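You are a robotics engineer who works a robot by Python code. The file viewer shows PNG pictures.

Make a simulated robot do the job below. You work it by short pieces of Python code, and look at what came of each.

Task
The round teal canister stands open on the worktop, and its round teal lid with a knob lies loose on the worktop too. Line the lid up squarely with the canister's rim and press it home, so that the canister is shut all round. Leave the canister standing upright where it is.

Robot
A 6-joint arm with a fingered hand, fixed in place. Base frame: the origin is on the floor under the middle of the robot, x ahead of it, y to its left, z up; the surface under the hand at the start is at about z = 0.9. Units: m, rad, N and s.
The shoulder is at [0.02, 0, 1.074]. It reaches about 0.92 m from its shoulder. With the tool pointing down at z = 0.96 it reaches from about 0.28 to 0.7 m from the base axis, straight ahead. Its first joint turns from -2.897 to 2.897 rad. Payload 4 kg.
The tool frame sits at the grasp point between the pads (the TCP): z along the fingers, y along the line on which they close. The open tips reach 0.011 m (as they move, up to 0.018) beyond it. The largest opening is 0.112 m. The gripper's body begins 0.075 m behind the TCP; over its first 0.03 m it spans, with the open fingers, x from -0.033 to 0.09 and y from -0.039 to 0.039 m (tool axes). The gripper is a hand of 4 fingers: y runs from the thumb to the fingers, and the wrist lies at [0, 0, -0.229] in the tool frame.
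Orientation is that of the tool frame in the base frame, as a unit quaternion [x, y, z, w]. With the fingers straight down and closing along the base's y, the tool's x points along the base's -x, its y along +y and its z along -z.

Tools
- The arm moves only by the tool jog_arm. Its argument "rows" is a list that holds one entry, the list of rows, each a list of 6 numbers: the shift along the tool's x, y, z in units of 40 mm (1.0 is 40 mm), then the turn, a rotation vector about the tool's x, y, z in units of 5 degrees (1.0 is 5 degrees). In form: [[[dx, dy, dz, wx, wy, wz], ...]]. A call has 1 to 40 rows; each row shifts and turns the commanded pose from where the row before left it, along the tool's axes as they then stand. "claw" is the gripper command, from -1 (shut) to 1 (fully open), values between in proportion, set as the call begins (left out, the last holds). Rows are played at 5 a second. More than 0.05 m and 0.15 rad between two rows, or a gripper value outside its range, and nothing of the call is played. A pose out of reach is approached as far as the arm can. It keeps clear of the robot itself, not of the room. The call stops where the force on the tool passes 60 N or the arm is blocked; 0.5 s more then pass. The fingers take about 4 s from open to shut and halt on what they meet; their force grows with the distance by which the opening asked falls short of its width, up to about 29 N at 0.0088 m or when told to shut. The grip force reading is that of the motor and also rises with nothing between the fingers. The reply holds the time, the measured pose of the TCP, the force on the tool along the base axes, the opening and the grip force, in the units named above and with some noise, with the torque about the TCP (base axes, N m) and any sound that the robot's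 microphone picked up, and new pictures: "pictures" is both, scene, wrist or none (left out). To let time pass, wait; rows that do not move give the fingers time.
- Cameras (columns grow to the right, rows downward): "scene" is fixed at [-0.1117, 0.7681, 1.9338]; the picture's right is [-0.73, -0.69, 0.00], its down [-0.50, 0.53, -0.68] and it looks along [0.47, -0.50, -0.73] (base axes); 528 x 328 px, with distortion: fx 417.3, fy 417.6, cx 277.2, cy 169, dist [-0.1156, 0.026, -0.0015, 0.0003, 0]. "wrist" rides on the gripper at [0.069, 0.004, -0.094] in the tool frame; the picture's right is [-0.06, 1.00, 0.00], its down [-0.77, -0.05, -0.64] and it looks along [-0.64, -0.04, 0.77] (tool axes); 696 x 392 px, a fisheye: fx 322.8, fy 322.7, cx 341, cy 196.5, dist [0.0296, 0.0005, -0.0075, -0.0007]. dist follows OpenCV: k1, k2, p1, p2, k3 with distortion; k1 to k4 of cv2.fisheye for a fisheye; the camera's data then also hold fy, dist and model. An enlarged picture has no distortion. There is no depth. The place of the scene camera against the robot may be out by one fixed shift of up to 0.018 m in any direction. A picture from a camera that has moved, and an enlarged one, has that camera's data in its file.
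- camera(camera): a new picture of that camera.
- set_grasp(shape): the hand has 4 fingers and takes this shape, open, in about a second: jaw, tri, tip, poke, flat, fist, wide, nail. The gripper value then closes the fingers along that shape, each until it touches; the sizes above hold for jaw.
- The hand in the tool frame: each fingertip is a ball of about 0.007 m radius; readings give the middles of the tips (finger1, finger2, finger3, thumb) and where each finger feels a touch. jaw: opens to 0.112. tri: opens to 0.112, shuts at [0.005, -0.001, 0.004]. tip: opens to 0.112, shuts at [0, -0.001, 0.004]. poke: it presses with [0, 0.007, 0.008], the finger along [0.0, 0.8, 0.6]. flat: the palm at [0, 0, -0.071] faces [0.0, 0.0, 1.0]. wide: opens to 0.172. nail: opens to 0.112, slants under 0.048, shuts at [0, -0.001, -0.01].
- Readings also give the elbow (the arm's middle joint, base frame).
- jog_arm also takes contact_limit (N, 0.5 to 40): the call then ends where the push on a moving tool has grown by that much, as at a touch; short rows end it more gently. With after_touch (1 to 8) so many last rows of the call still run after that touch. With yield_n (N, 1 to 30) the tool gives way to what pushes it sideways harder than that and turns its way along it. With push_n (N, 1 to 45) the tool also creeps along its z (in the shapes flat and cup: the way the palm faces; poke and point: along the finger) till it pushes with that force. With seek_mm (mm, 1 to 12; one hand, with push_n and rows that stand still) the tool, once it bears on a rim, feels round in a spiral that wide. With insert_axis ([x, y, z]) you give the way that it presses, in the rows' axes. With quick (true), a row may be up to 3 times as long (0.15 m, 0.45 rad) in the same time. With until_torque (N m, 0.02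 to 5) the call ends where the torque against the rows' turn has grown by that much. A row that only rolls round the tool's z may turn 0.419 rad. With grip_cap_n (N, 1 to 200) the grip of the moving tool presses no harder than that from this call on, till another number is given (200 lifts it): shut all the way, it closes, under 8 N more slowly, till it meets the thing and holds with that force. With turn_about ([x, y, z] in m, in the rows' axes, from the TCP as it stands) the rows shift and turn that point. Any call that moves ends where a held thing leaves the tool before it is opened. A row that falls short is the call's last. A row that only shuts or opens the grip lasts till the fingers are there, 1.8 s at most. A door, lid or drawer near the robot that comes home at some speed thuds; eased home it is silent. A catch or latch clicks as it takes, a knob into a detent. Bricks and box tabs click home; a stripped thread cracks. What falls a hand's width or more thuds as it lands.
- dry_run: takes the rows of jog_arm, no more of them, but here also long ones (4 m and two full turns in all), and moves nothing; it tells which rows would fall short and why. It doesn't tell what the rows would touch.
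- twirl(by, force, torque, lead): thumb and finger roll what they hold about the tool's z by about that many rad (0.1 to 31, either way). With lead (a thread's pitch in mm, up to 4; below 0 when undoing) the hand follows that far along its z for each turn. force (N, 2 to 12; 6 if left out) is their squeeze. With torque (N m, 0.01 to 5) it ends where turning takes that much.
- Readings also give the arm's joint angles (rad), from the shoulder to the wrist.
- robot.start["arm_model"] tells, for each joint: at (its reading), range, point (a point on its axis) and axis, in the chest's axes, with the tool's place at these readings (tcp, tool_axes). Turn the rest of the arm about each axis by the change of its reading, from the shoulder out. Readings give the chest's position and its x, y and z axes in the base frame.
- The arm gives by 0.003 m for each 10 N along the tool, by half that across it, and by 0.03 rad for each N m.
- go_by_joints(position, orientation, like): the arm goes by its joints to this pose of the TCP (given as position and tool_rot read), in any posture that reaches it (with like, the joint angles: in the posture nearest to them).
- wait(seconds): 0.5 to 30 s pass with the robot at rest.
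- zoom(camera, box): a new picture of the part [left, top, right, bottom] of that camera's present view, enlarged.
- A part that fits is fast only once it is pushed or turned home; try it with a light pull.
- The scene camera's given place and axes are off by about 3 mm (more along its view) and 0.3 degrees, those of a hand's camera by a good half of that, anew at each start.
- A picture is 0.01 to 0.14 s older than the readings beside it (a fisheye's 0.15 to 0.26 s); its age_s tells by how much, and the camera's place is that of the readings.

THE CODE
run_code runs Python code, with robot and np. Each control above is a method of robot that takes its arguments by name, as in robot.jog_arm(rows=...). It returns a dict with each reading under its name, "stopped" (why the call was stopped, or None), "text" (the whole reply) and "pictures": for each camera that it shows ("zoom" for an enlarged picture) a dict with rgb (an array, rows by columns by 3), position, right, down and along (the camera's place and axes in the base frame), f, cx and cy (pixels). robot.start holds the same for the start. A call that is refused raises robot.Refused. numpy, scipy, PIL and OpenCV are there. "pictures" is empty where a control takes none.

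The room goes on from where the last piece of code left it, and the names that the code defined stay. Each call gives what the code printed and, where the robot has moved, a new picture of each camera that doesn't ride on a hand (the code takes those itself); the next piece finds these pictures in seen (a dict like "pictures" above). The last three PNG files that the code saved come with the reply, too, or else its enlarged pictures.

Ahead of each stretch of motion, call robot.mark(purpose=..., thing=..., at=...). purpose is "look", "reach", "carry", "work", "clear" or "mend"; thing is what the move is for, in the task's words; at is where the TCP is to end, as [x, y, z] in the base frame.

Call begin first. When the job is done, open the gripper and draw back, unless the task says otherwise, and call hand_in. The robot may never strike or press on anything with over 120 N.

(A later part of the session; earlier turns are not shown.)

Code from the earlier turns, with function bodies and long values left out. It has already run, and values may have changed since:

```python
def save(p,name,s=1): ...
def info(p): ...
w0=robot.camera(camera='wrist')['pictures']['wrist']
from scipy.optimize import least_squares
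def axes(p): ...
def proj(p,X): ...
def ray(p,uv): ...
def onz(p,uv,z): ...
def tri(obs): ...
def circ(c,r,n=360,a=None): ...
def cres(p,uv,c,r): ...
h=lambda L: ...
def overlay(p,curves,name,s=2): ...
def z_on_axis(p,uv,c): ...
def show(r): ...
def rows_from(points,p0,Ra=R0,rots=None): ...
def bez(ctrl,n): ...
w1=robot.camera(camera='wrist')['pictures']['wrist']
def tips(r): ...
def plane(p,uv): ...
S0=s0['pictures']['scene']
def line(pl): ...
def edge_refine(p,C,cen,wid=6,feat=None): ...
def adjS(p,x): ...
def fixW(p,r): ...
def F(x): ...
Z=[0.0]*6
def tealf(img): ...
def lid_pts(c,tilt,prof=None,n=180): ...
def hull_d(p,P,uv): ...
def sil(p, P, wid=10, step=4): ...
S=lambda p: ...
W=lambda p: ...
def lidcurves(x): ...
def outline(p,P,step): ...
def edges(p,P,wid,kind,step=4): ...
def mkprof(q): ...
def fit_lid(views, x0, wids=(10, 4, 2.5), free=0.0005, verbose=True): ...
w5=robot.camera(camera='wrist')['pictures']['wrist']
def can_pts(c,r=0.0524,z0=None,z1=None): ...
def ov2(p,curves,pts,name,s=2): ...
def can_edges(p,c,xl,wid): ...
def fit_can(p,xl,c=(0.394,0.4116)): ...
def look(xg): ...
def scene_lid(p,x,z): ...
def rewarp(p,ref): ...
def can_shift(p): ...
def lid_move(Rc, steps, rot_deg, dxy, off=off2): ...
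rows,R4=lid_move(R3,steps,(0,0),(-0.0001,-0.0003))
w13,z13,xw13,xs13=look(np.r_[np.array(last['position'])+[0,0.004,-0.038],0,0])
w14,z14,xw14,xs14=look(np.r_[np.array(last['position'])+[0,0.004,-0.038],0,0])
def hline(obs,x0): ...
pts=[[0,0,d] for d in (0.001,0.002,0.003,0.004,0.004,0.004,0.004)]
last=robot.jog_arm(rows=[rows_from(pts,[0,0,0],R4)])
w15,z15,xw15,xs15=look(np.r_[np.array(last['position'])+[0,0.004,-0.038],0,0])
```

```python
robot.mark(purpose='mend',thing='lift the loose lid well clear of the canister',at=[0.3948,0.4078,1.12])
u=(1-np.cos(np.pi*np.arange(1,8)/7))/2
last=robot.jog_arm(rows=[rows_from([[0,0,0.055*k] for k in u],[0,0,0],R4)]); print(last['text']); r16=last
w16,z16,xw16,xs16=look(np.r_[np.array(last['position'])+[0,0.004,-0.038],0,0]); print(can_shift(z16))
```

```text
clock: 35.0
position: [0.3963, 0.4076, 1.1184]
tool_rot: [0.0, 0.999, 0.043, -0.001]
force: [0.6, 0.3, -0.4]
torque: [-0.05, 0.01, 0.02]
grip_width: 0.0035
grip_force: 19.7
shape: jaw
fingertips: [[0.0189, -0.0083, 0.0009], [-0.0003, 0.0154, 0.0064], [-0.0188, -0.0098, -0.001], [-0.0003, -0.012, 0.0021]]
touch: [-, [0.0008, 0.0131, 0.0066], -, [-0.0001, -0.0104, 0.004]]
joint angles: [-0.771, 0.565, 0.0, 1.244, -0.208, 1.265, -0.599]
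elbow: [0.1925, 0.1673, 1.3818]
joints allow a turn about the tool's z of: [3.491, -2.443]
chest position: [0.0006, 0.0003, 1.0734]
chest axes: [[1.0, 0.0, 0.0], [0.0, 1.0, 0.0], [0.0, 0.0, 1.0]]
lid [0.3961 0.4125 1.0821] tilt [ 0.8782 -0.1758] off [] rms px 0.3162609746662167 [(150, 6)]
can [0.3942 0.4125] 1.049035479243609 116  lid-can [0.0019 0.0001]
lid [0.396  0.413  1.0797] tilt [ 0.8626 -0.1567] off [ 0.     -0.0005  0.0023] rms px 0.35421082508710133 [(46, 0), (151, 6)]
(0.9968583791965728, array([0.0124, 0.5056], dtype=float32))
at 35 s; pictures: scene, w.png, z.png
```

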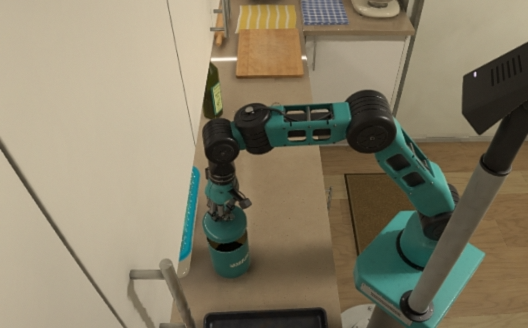

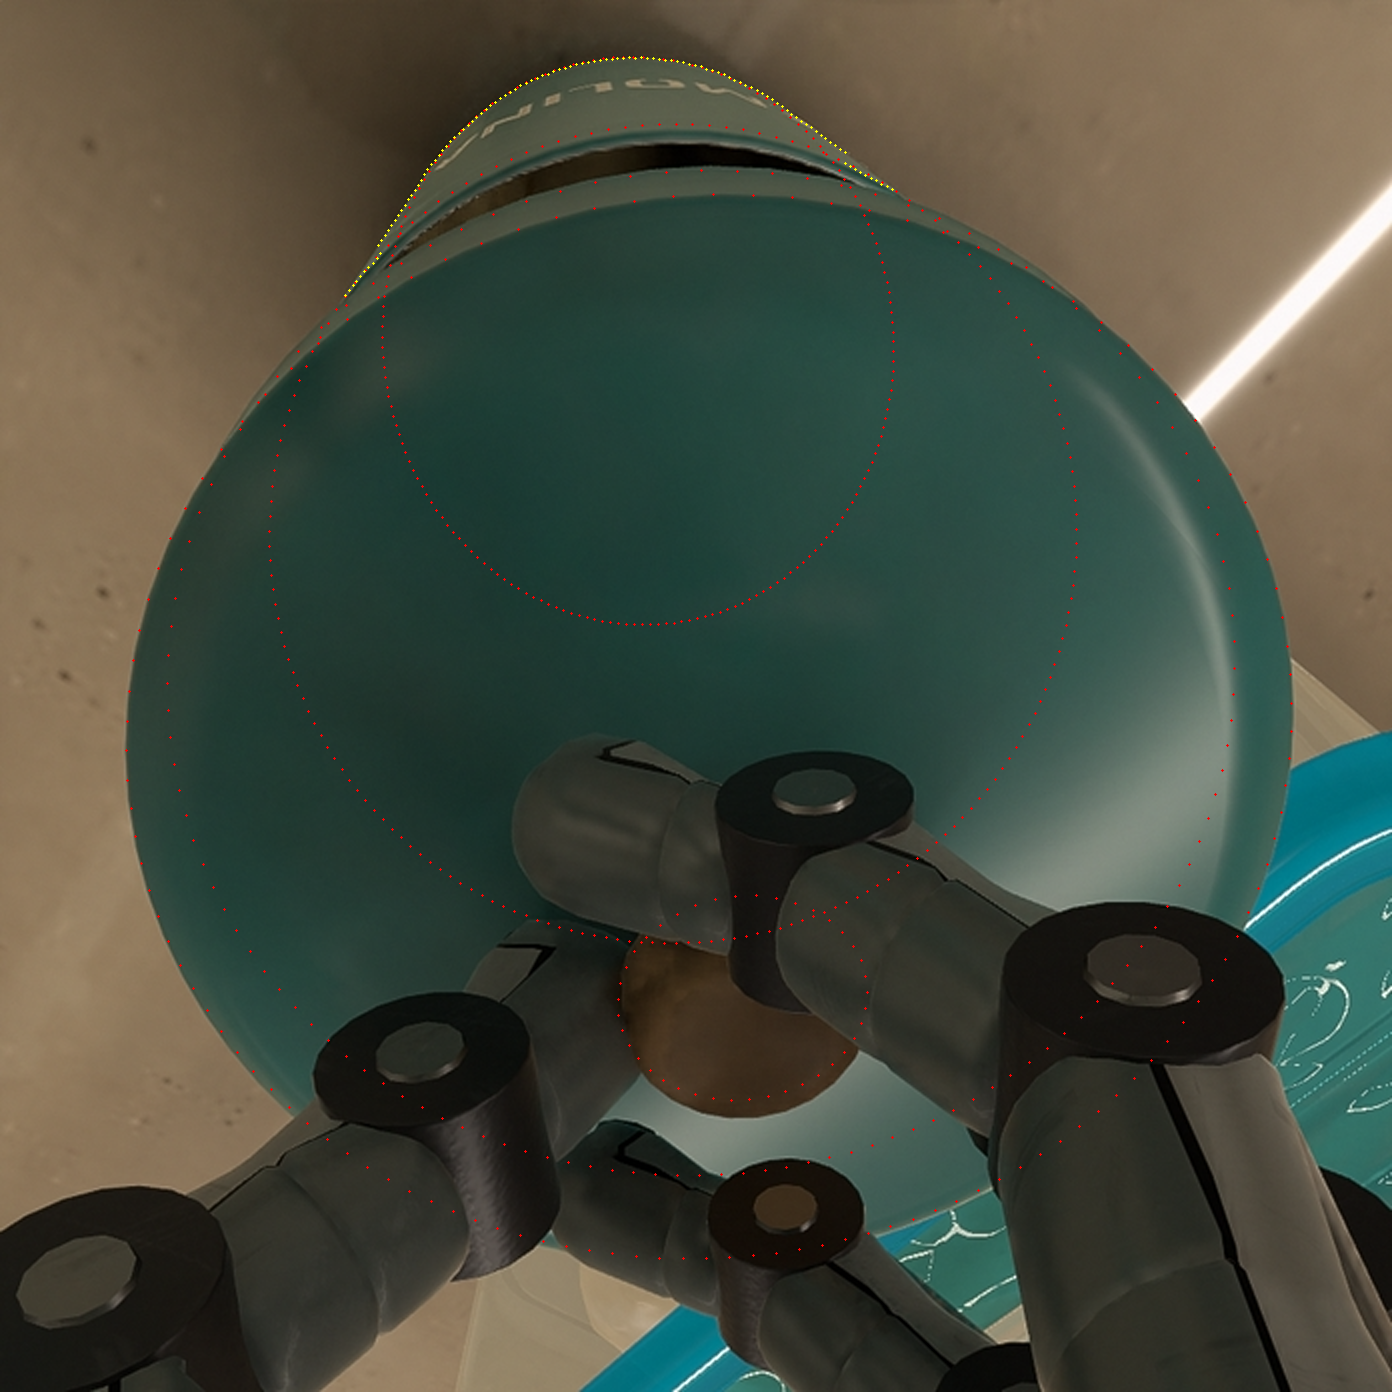

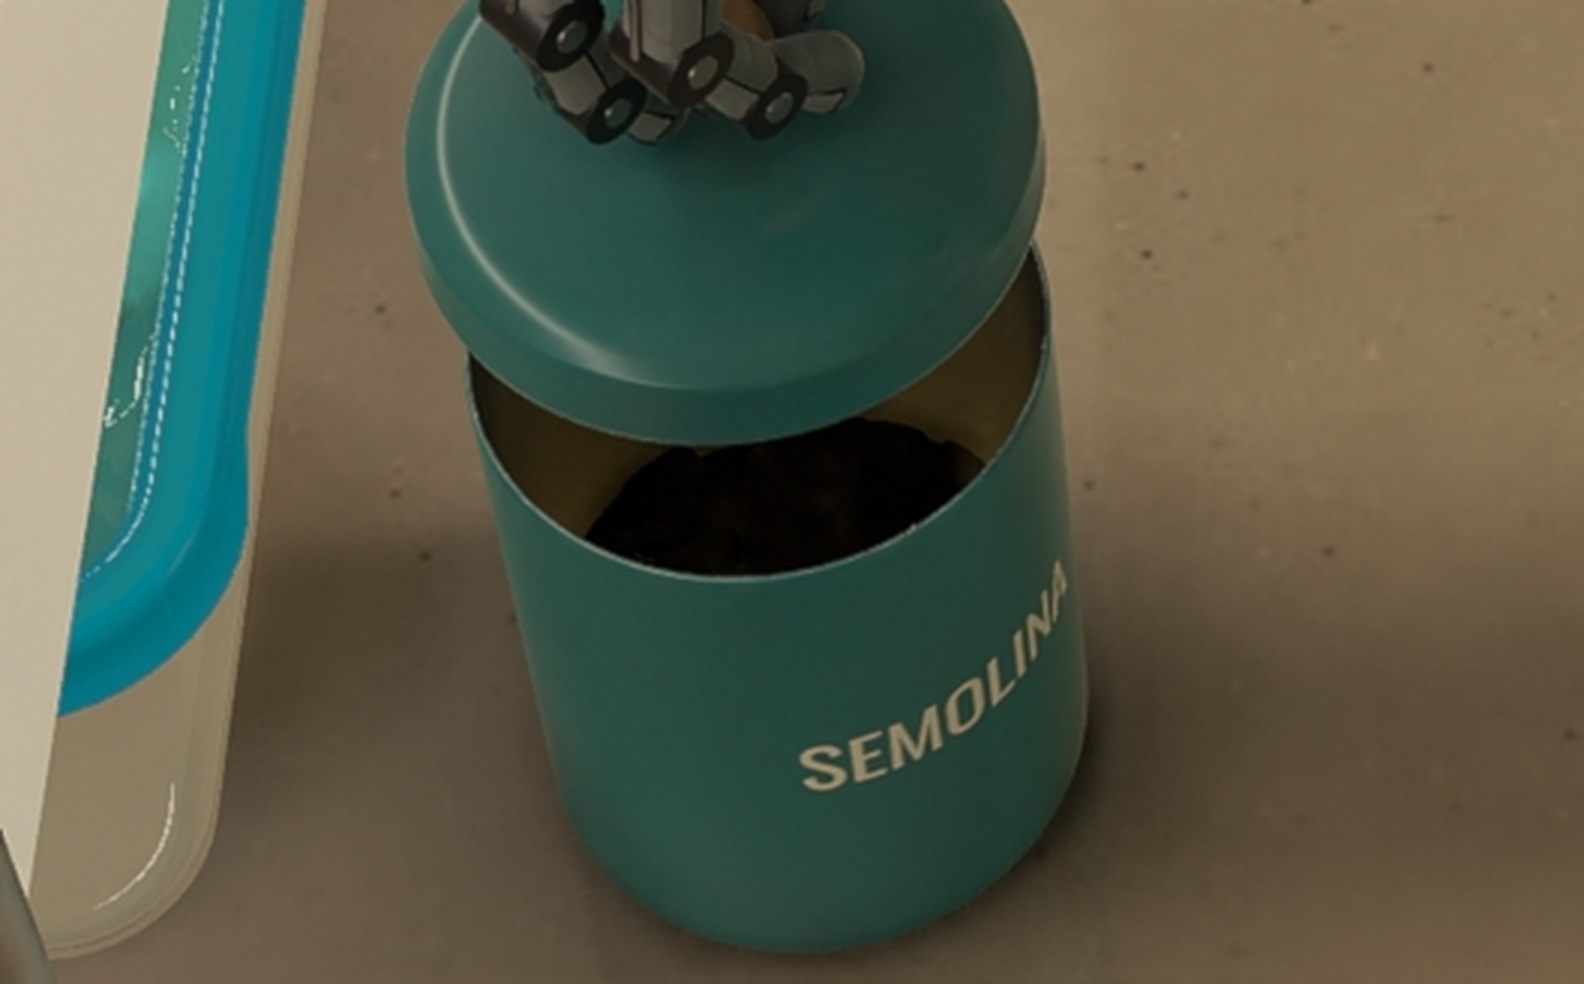

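```python
robot.mark(purpose='work',thing='press the lid home on the canister',at=[0.3948,0.408,1.059])
steps=[(-d,min(1,d/0.02)) for d in np.arange(0.005,0.0451,0.005)]+[(-d,1) for d in np.arange(0.047,0.0686,0.0015)]
rows,R5=lid_move(R4,steps,(-0.5,0),(0,0))
last=robot.jog_arm(rows=[rows],contact_limit=9); print(last['text']); r17=last
w17,z17,xw17,xs17=look(np.r_[np.array(last['position'])+[0,0.004,-0.038],0,0]); print(can_shift(z17))
```

```text
clock: 40.0
position: [0.3955, 0.4085, 1.0591]
tool_rot: [-0.002, 0.999, 0.037, 0.0]
force: [0.3, -0.4, 0.3]
torque: [-0.02, 0.0, -0.03]
grip_width: 0.0038
grip_force: 19.9
shape: jaw
fingertips: [[0.0189, -0.0083, 0.0009], [-0.0003, 0.0154, 0.0064], [-0.0188, -0.0098, -0.001], [0.0004, -0.0131, 0.0024]]
touch: [-, [0.0002, 0.0143, 0.0064], -, [-0.0003, -0.0103, 0.0038]]
joint angles: [-0.789, 0.604, 0.0, 1.377, -0.119, 1.105, -0.675]
elbow: [0.1971, 0.1769, 1.3725]
joints allow a turn about the tool's z of: [3.665, -2.269]
chest position: [0.0006, 0.0003, 1.0734]
chest axes: [[1.0, 0.0, 0.0], [0.0, 1.0, 0.0], [0.0, 0.0, 1.0]]
stopped in row 23: the force on the tool changed by as much as was asked; the commanded pose now lies on the row's line, as far along as the tool got
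lid [0.3954 0.411  1.0215] tilt [0.2058 0.0736] off [] rms px 0.35242235725640797 [(161, 7)]
can [0.3953 0.4111] 0.7998603592245367 98  lid-can [ 0.0001 -0.0002]
lid [0.3951 0.4126 1.0201] tilt [0.1818 0.1063] off [ 0.0003 -0.0016  0.0014] rms px 0.37623830923943735 [(53, 1), (161, 7)]
(0.9963074321675746, array([0.0496, 0.4876], dtype=float32))
at 40 s; pictures: scene, w.png, z.png
```

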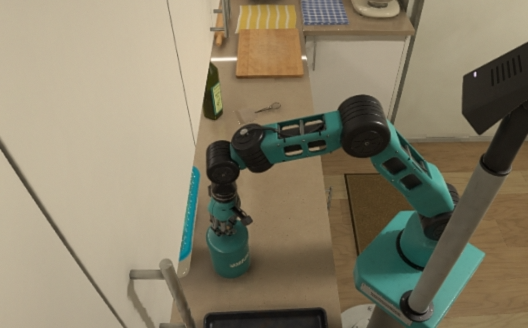

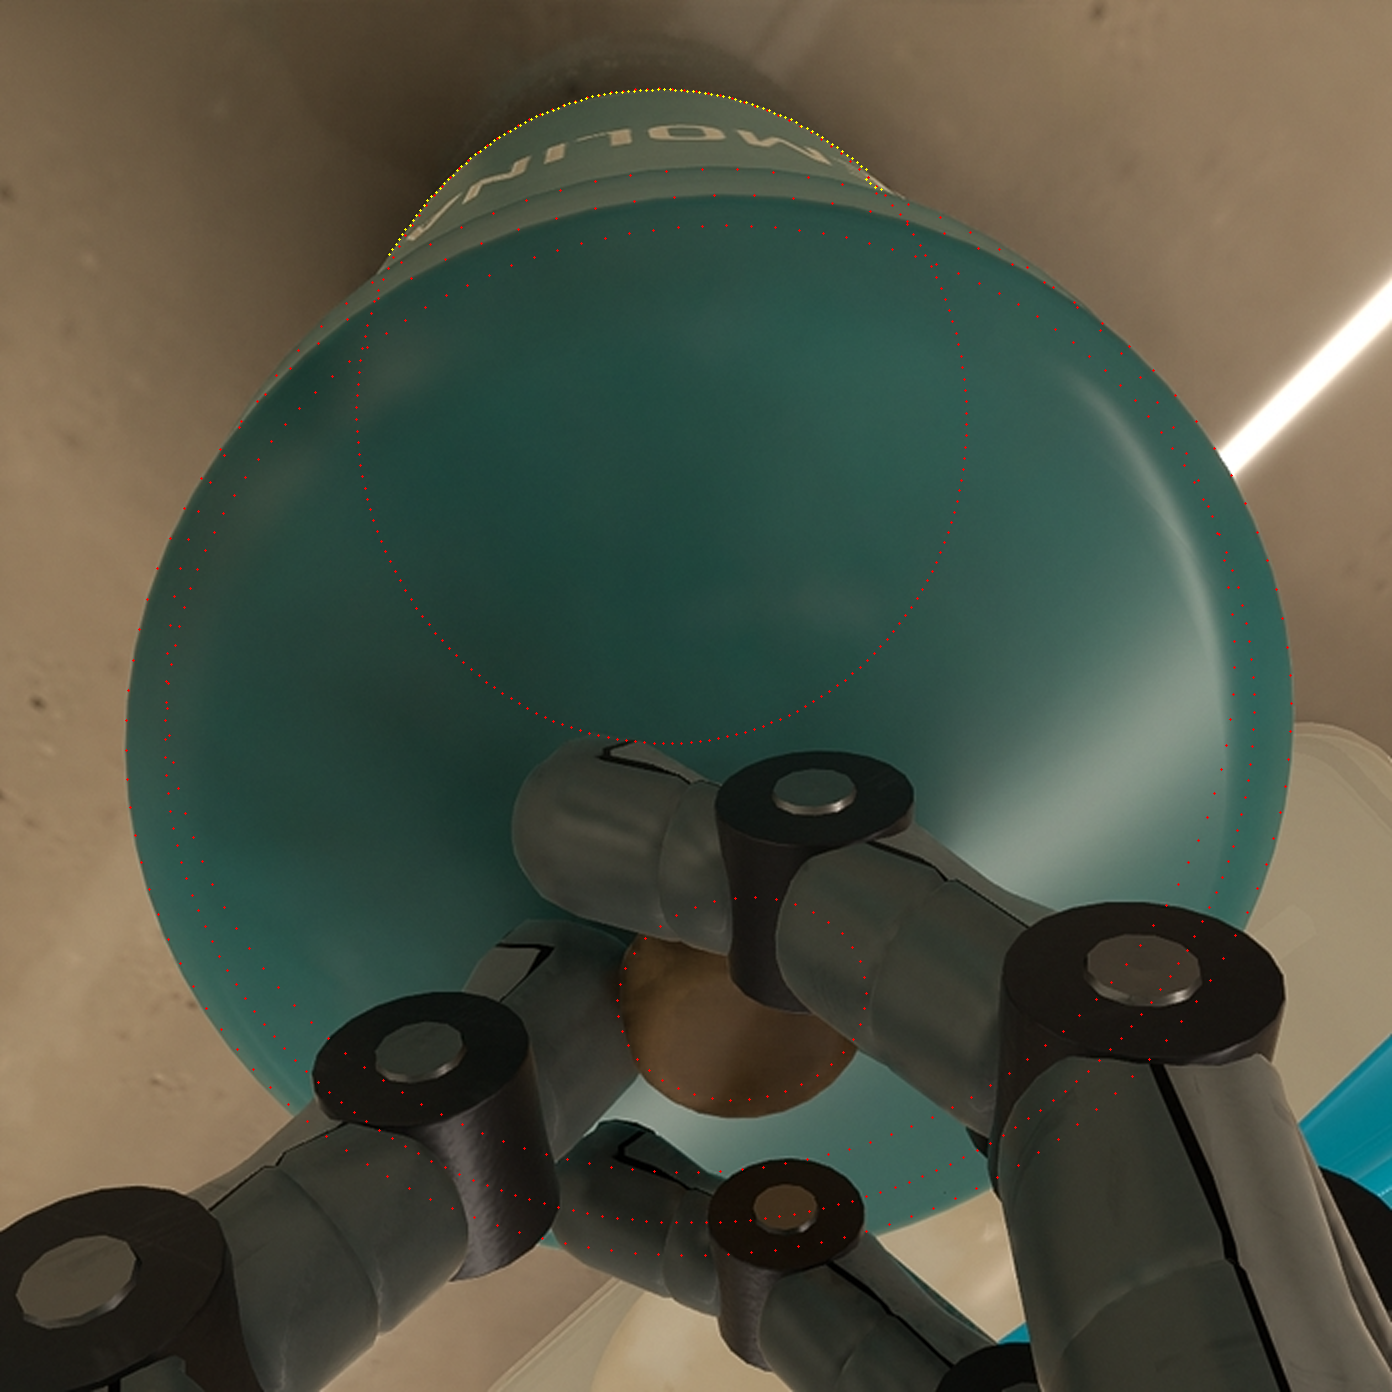

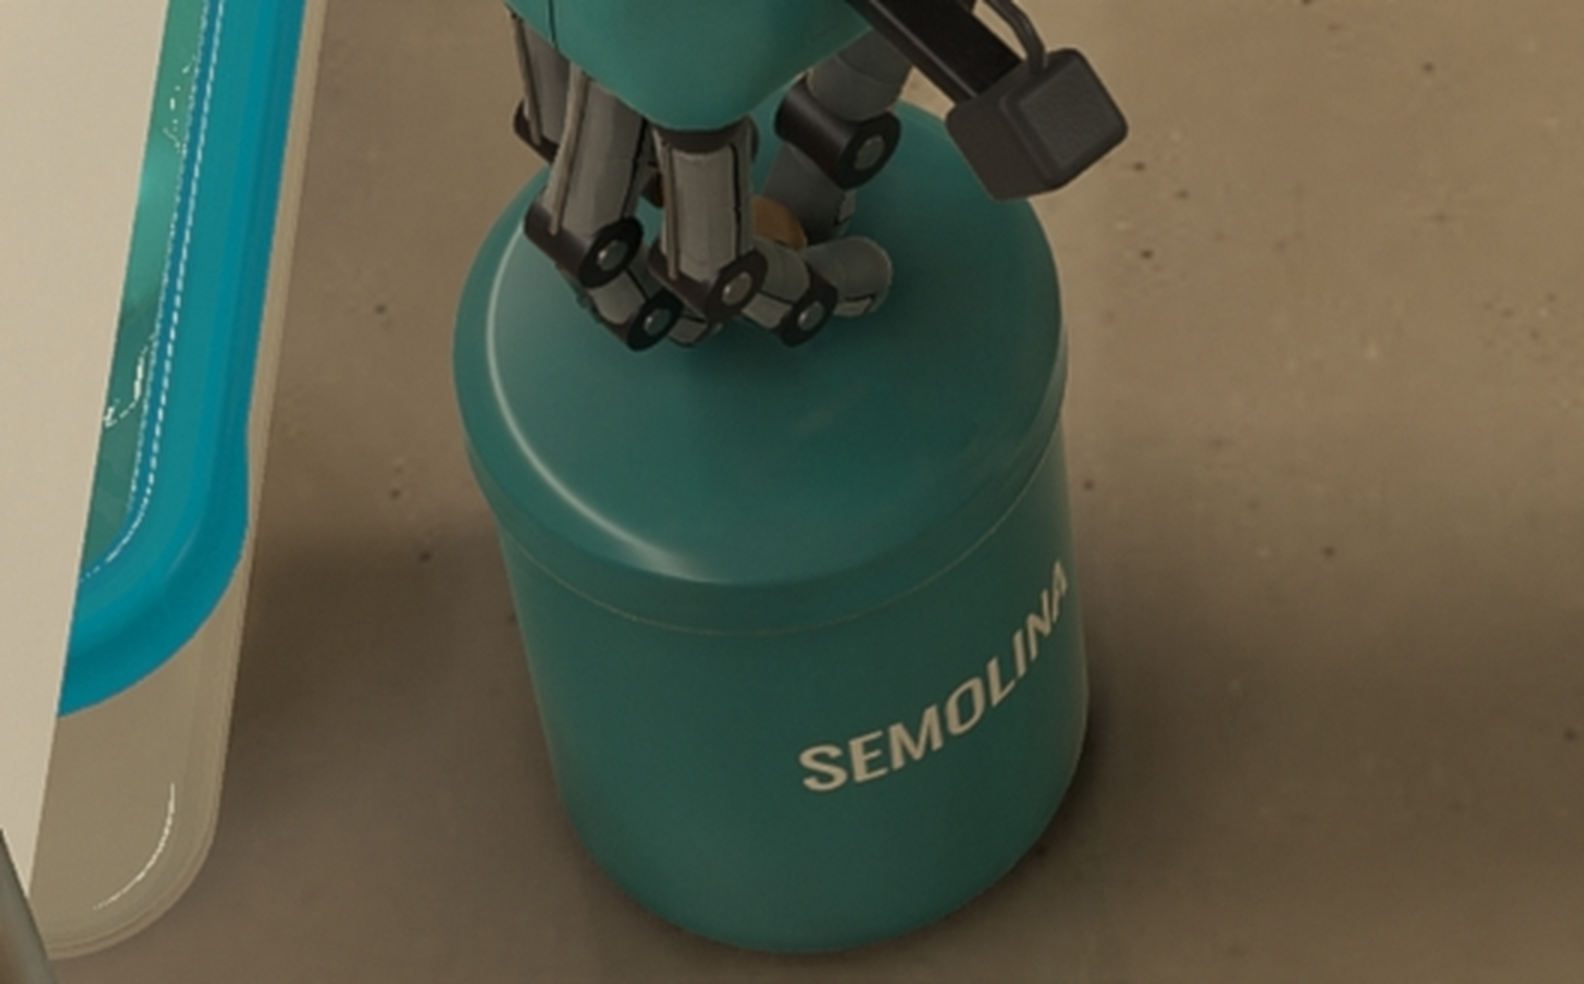

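```python
ax=[float(v) for v in R5.inv().apply([0,0,-1])]
for Fn in (12,17,22):
    last=robot.jog_arm(rows=[[Z]*6],push_n=Fn,insert_axis=ax)
    print(Fn,[l for l in last['text'].split('\n') if not l.startswith(('chest','joint','elbow','shape'))])
    if 'heard' in last['text']: break
r18=last
w18,z18,xw18,xs18=look(np.r_[np.array(last['position'])+[0,0.004,-0.038],0,0]); print(can_shift(z18))
```

```text
12 ['clock: 41.4', 'position: [0.3957, 0.4084, 1.0589]', 'tool_rot: [0.0, 0.999, 0.039, 0.001]', 'force: [-2.2, -1.9, 13.1]', 'mean force: [-1.29, -1.03, 10.47]', 'torque: [-0.09, 0.05, -0.02]', 'grip_width: 0.0041', 'grip_force: 20.2', 'fingertips: [[0.0189, -0.0083, 0.0009], [-0.0003, 0.0154, 0.0064], [-0.0188, -0.0098, -0.001], [-0.0002, -0.0118, 0.0022]]', 'touch: [-, [-0.0002, 0.0135, 0.0073], -, [0.0007, -0.011, 0.0058]]', 'heard: snap']
lid [0.3946 0.4123 1.0212] tilt [0.1574 0.2173] off [] rms px 0.36115630878716454 [(163, 8)]
can [0.3941 0.4123] 0.7775198878166667 100  lid-can [ 0.0004 -0.    ]
lid [0.3948 0.4129 1.0206] tilt [0.1485 0.222 ] off [-0.0002 -0.0006  0.0005] rms px 0.3748476668325135 [(54, 1), (162, 8)]
(0.9961070473491421, array([-0.0397,  0.4586], dtype=float32))
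at 41 s; pictures: scene, w.png, z.png
```

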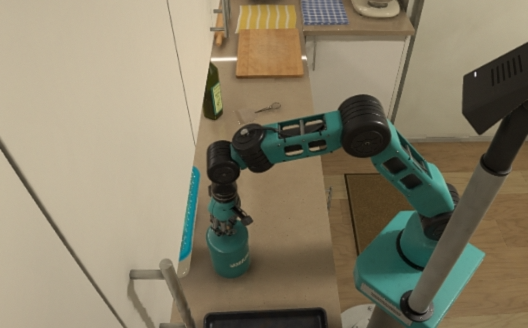

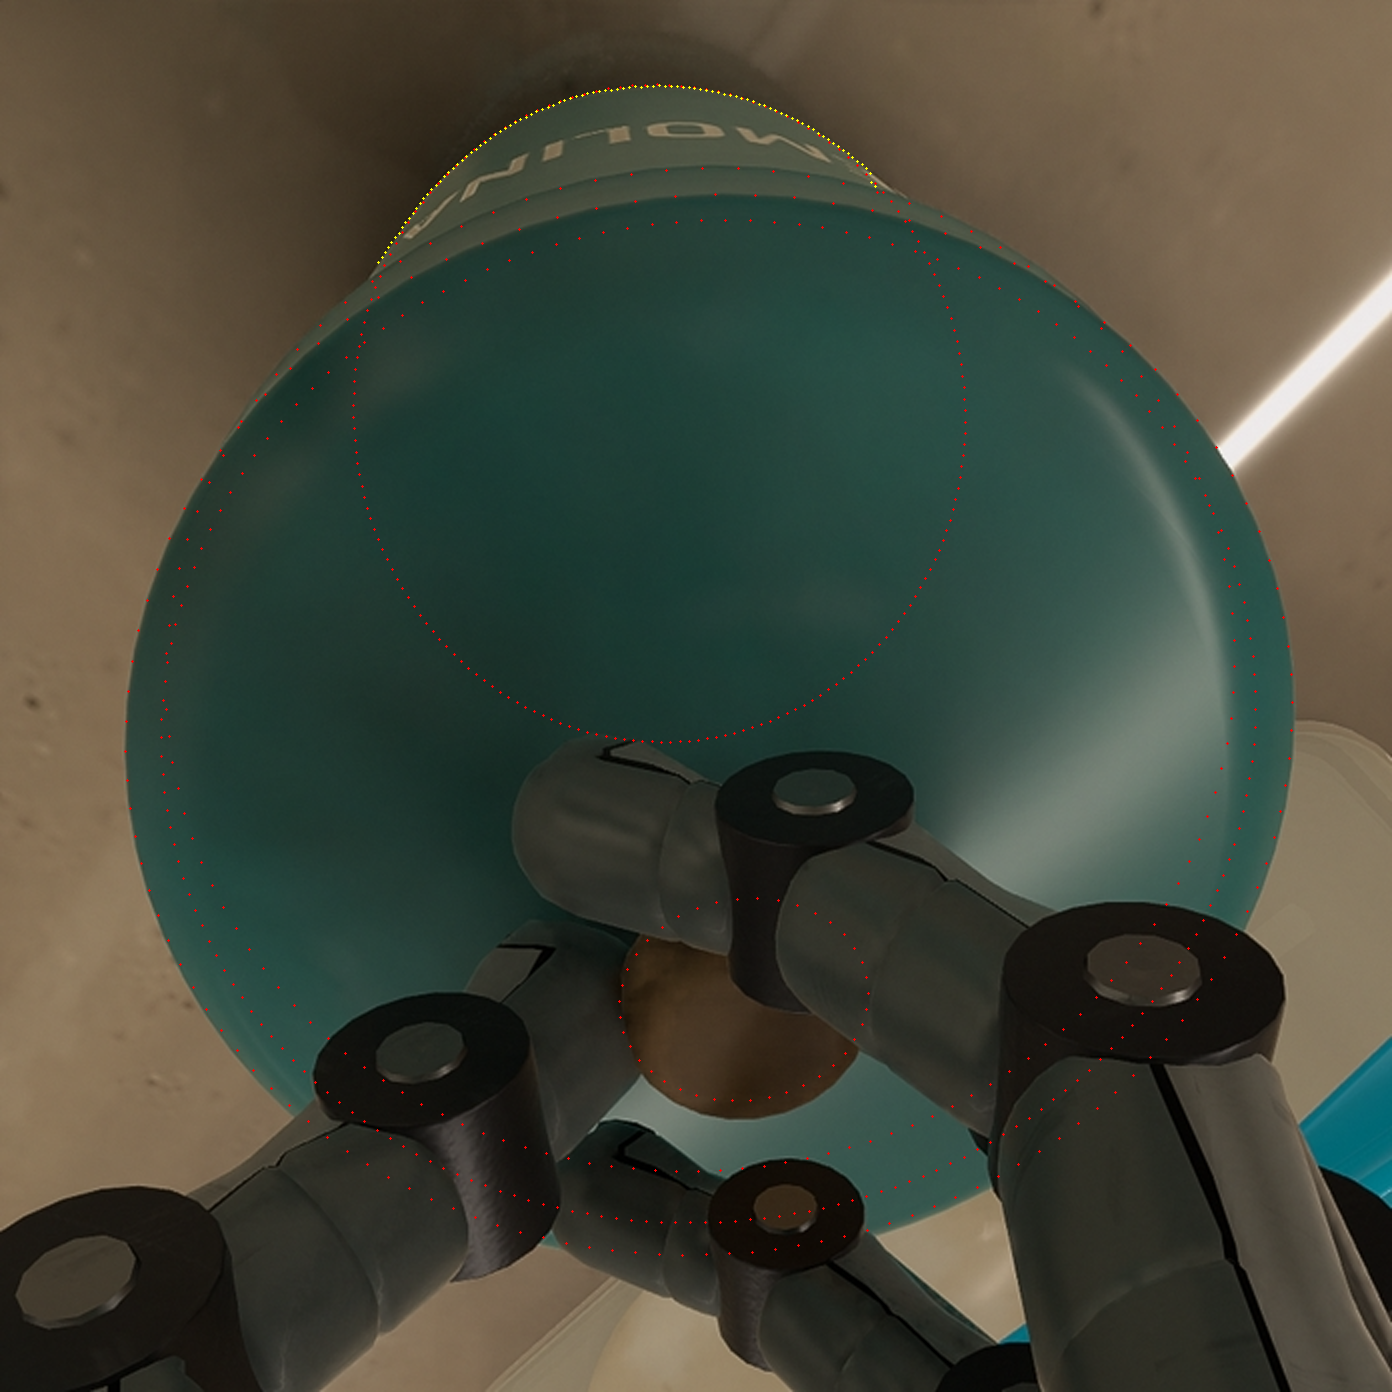

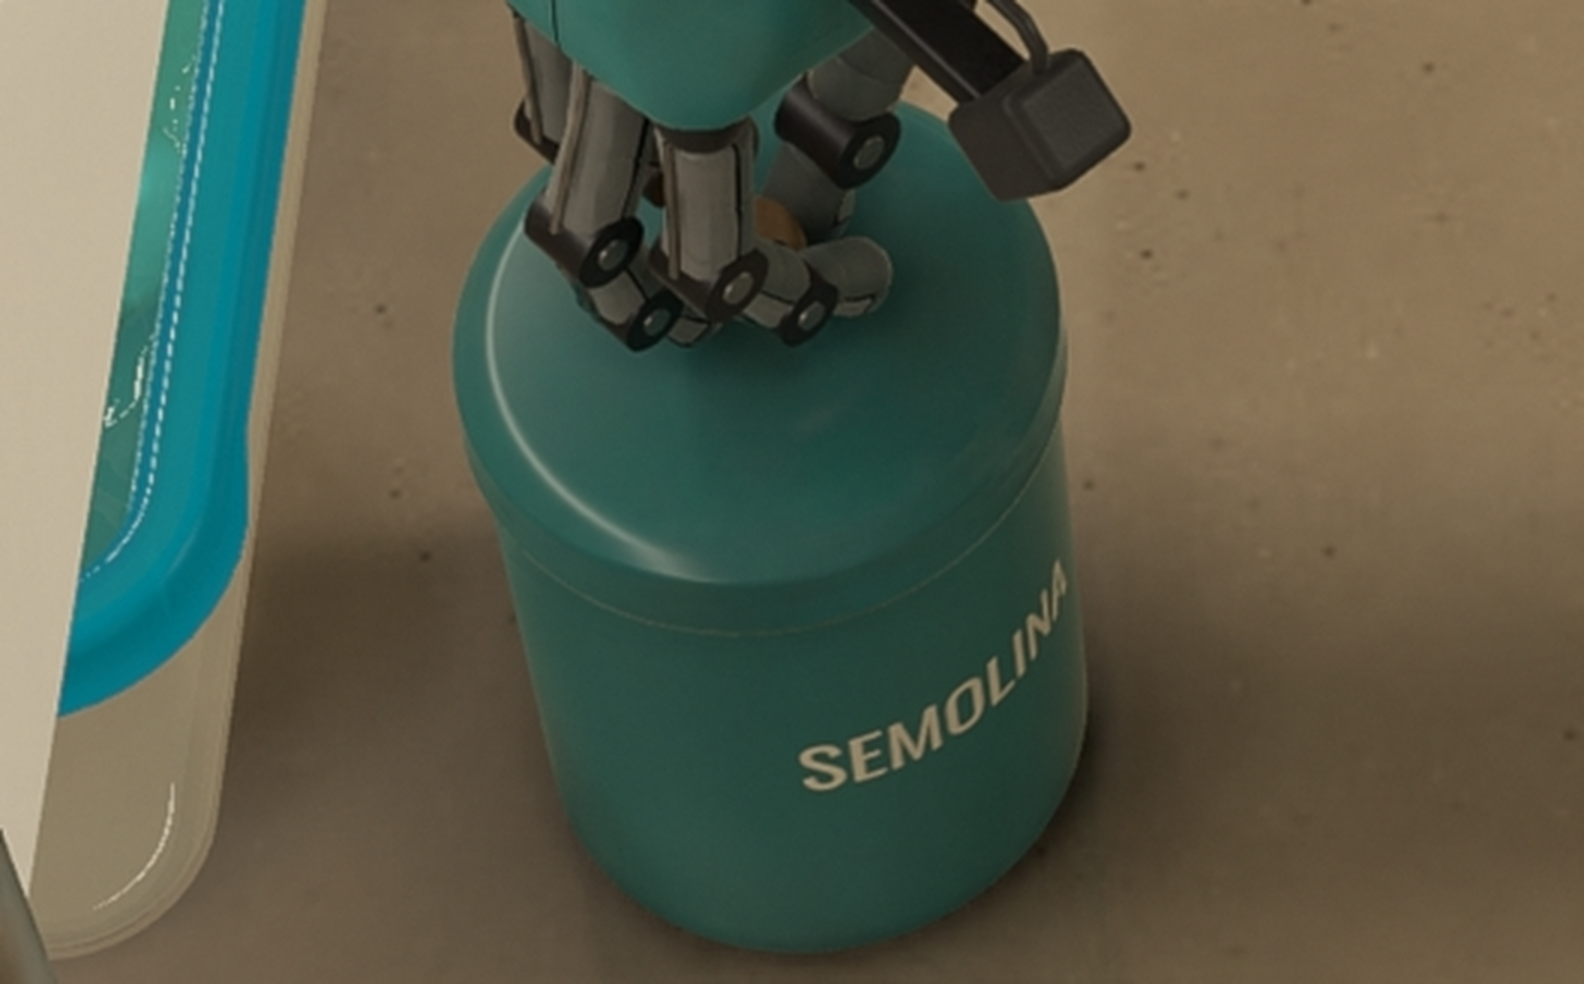

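```python
robot.mark(purpose='work',thing='check the lid with a light pull',at=[0.3955,0.4084,1.0605])
pts=[[0,0,d] for d in (0.0012,0.0024,0.0036,0.0045,0.0052,0.0052,0.0052,0.0052,0.0052)]
last=robot.jog_arm(rows=[rows_from(pts,[0,0,0],R5)]); print(last['text']); r19=last
w19,z19,xw19,xs19=look(np.r_[np.array(last['position'])+[0,0.004,-0.038],0,0]); print(can_shift(z19))
```

```text
clock: 43.3
position: [0.3956, 0.4086, 1.0591]
tool_rot: [-0.001, 0.999, 0.036, -0.001]
force: [-0.2, 0.6, 2.8]
mean force: [-0.18, 1.05, 2.83]
torque: [-0.1, 0.0, 0.02]
grip_width: 0.0032
grip_force: 20.6
shape: jaw
fingertips: [[0.0189, -0.0083, 0.0009], [-0.0003, 0.0154, 0.0064], [-0.0188, -0.0098, -0.001], [-0.0002, -0.0118, 0.0022]]
touch: [-, [0.0001, 0.0137, 0.0052], -, [0.0002, -0.0112, 0.0052]]
joint angles: [-0.791, 0.604, 0.0, 1.375, -0.115, 1.107, -0.677]
elbow: [0.1965, 0.1798, 1.3735]
joints allow a turn about the tool's z of: [3.665, -2.269]
chest position: [0.0006, 0.0003, 1.0734]
chest axes: [[1.0, 0.0, 0.0], [0.0, 1.0, 0.0], [0.0, 0.0, 1.0]]
lid [0.3943 0.4122 1.0211] tilt [-0.0716  0.2187] off [] rms px 0.3823350219783069 [(163, 7)]
can [0.3939 0.4119] 0.7706390054127179 99  lid-can [0.0004 0.0003]
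lid [0.3948 0.4129 1.0206] tilt [-0.0751  0.2316] off [-0.0004 -0.0007  0.0004] rms px 0.376235255302432 [(52, 1), (163, 7)]
(0.9964002821460959, array([-0.0421,  0.4944], dtype=float32))
at 43 s; pictures: scene, w.png, z.png
```

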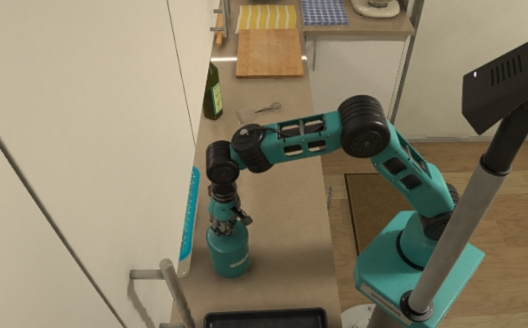

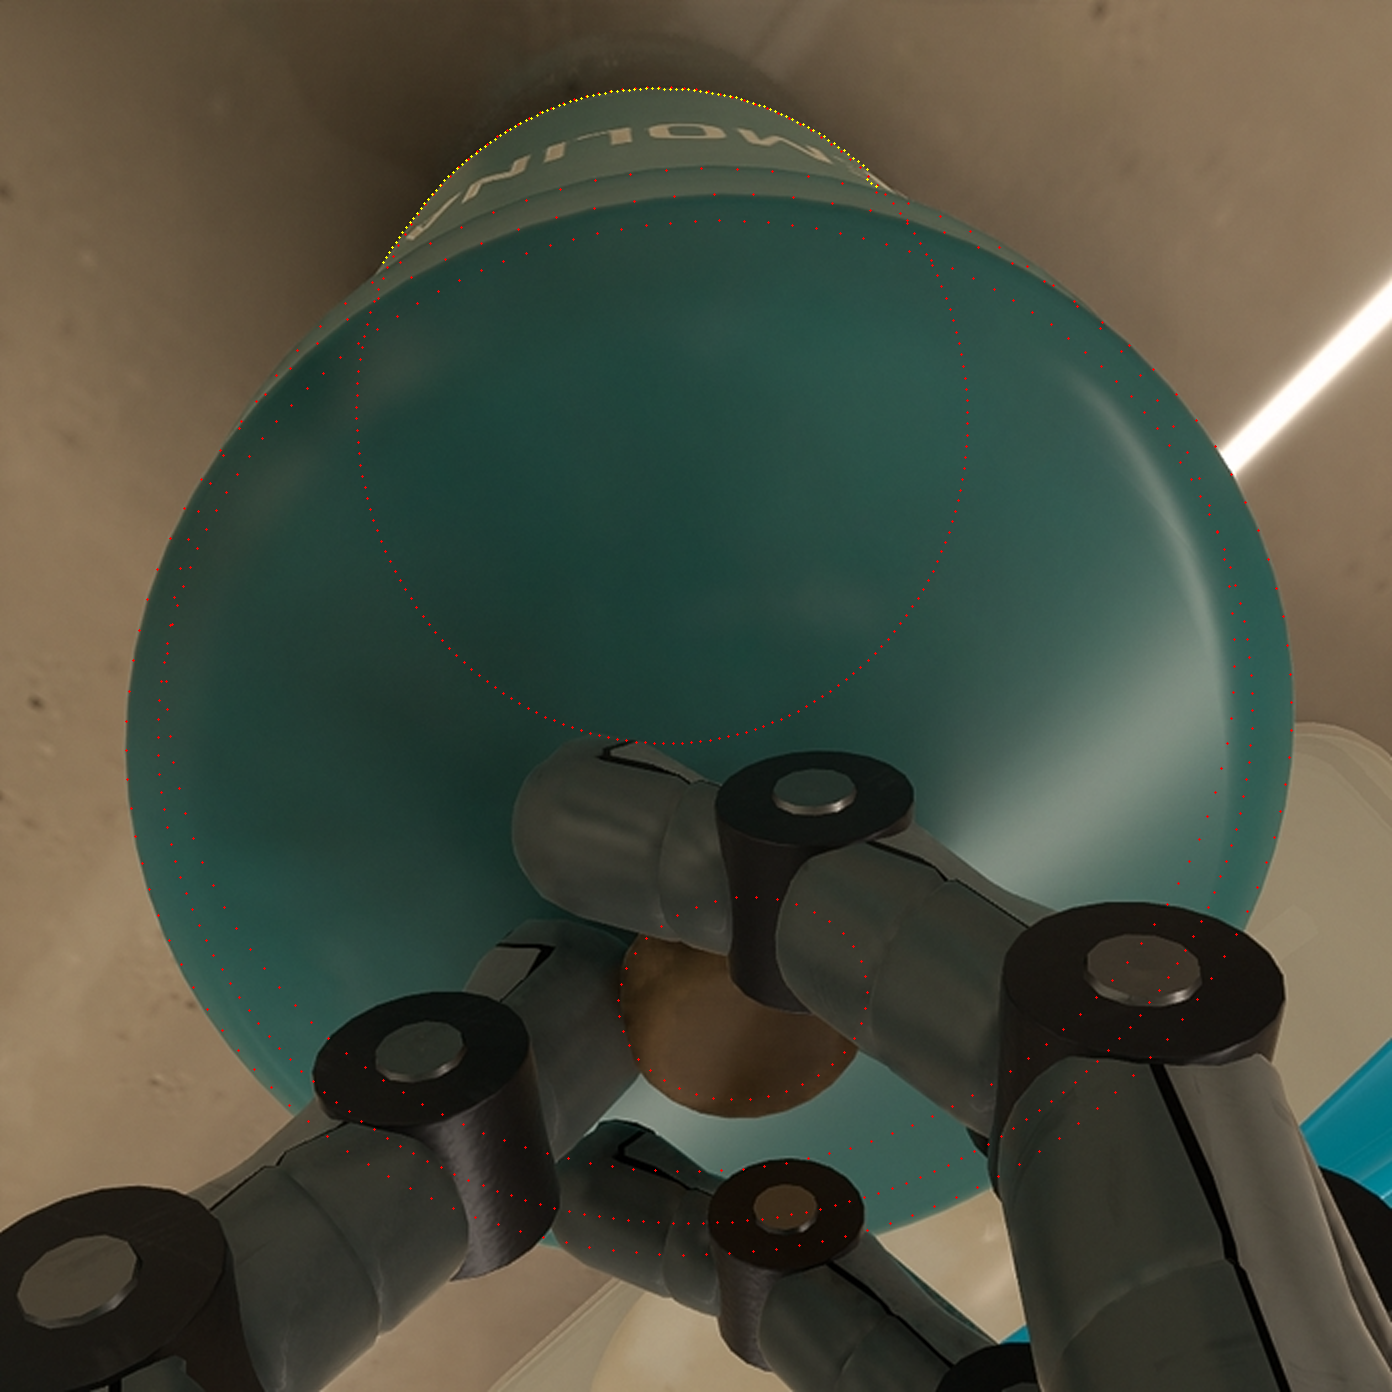

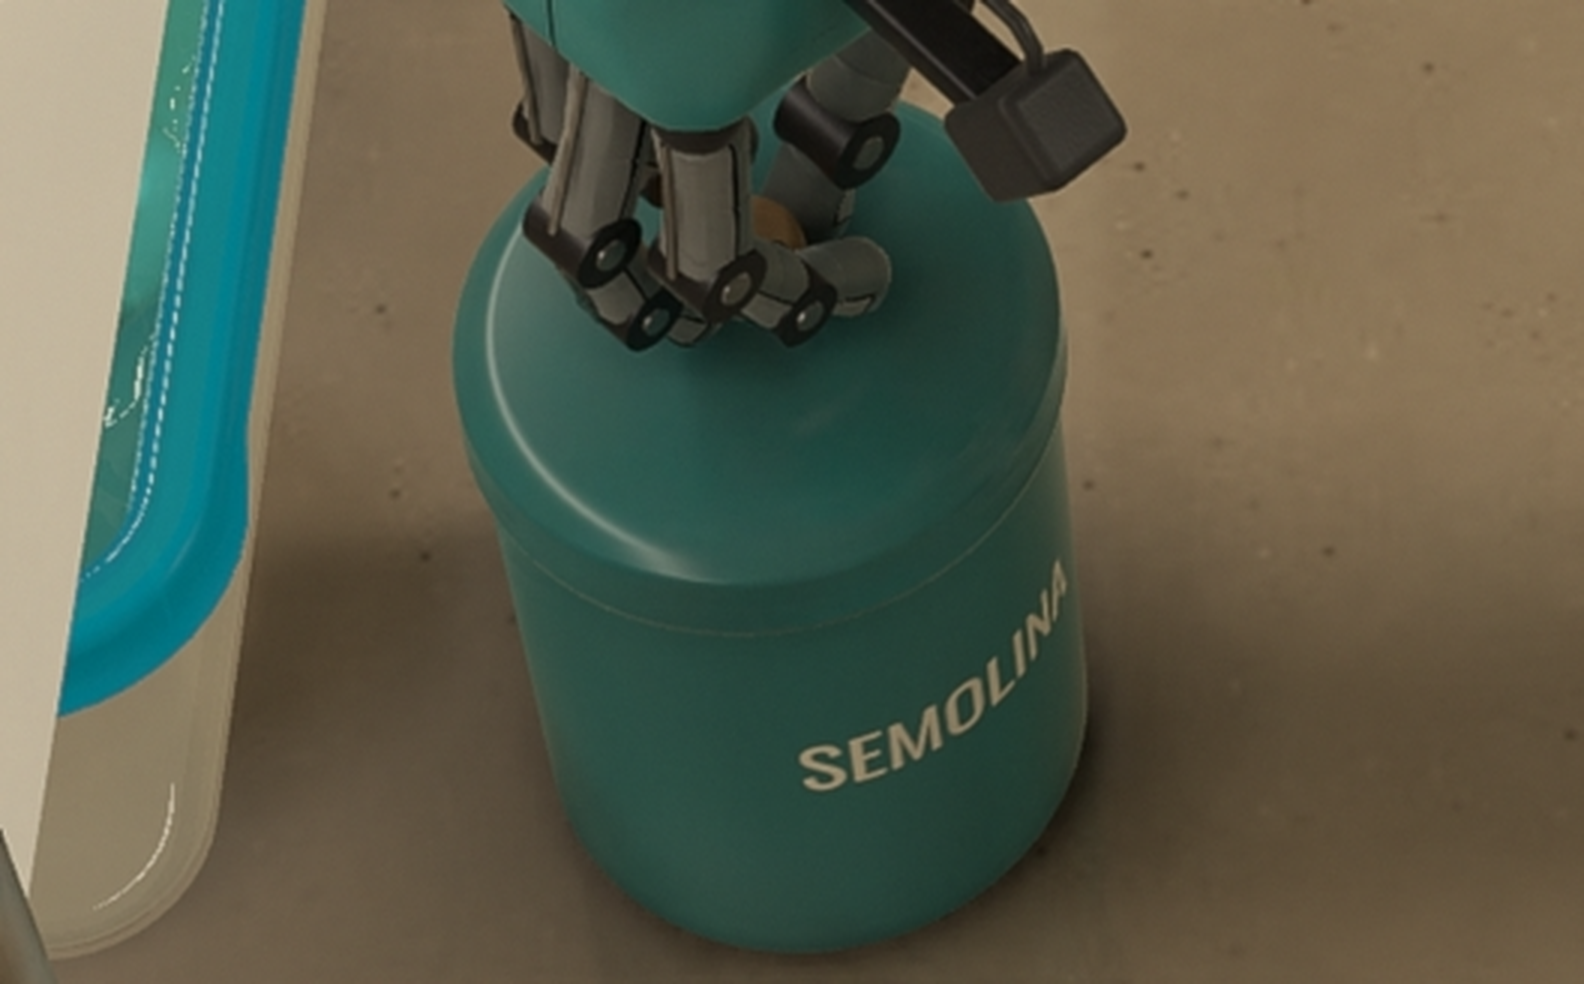

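```python
pts=[[0,0,d] for d in (0.001,0.002,0.0027,0.0033,0.0033,0.0033,0.0033,0.0033)]
last=robot.jog_arm(rows=[rows_from(pts,[0,0,0],R5)]); print(last['text']); r20=last
w20,z20,xw20,xs20=look(np.r_[np.array(last['position'])+[0,0.004,-0.038],0,0]); print(can_shift(z20))
```

```text
clock: 45.0
position: [0.3945, 0.4094, 1.0616]
tool_rot: [-0.001, 0.999, 0.037, -0.001]
force: [0.3, 0.3, 0.1]
mean force: [-0.32, 0.11, -0.57]
torque: [-0.01, 0.04, 0.04]
grip_width: 0.003
grip_force: 20.0
shape: jaw
fingertips: [[0.0189, -0.0083, 0.0009], [-0.0003, 0.0154, 0.0064], [-0.0188, -0.0098, -0.001], [0.0001, -0.0129, 0.0031]]
touch: [-, [0.0001, 0.0128, 0.0063], -, [-0.0002, -0.0096, 0.0048]]
joint angles: [-0.789, 0.6, 0.0, 1.372, -0.12, 1.112, -0.674]
elbow: [0.1925, 0.178, 1.3748]
joints allow a turn about the tool's z of: [3.665, -2.269]
chest position: [0.0006, 0.0003, 1.0734]
chest axes: [[1.0, 0.0, 0.0], [0.0, 1.0, 0.0], [0.0, 0.0, 1.0]]
heard: pop
lid [0.3939 0.4112 1.0243] tilt [0.8557 0.2109] off [] rms px 0.36232420687382655 [(164, 7)]
can [0.3936 0.4108] 0.7898108759544115 98  lid-can [0.0004 0.0004]
lid [0.3945 0.4132 1.0235] tilt [0.8415 0.2118] off [-0.0006 -0.002   0.0008] rms px 0.3868336137935957 [(52, 1), (164, 7)]
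(0.9964605927708863, array([0.0301, 0.475 ], dtype=float32))
at 45 s; pictures: scene, w.png, z.png
```

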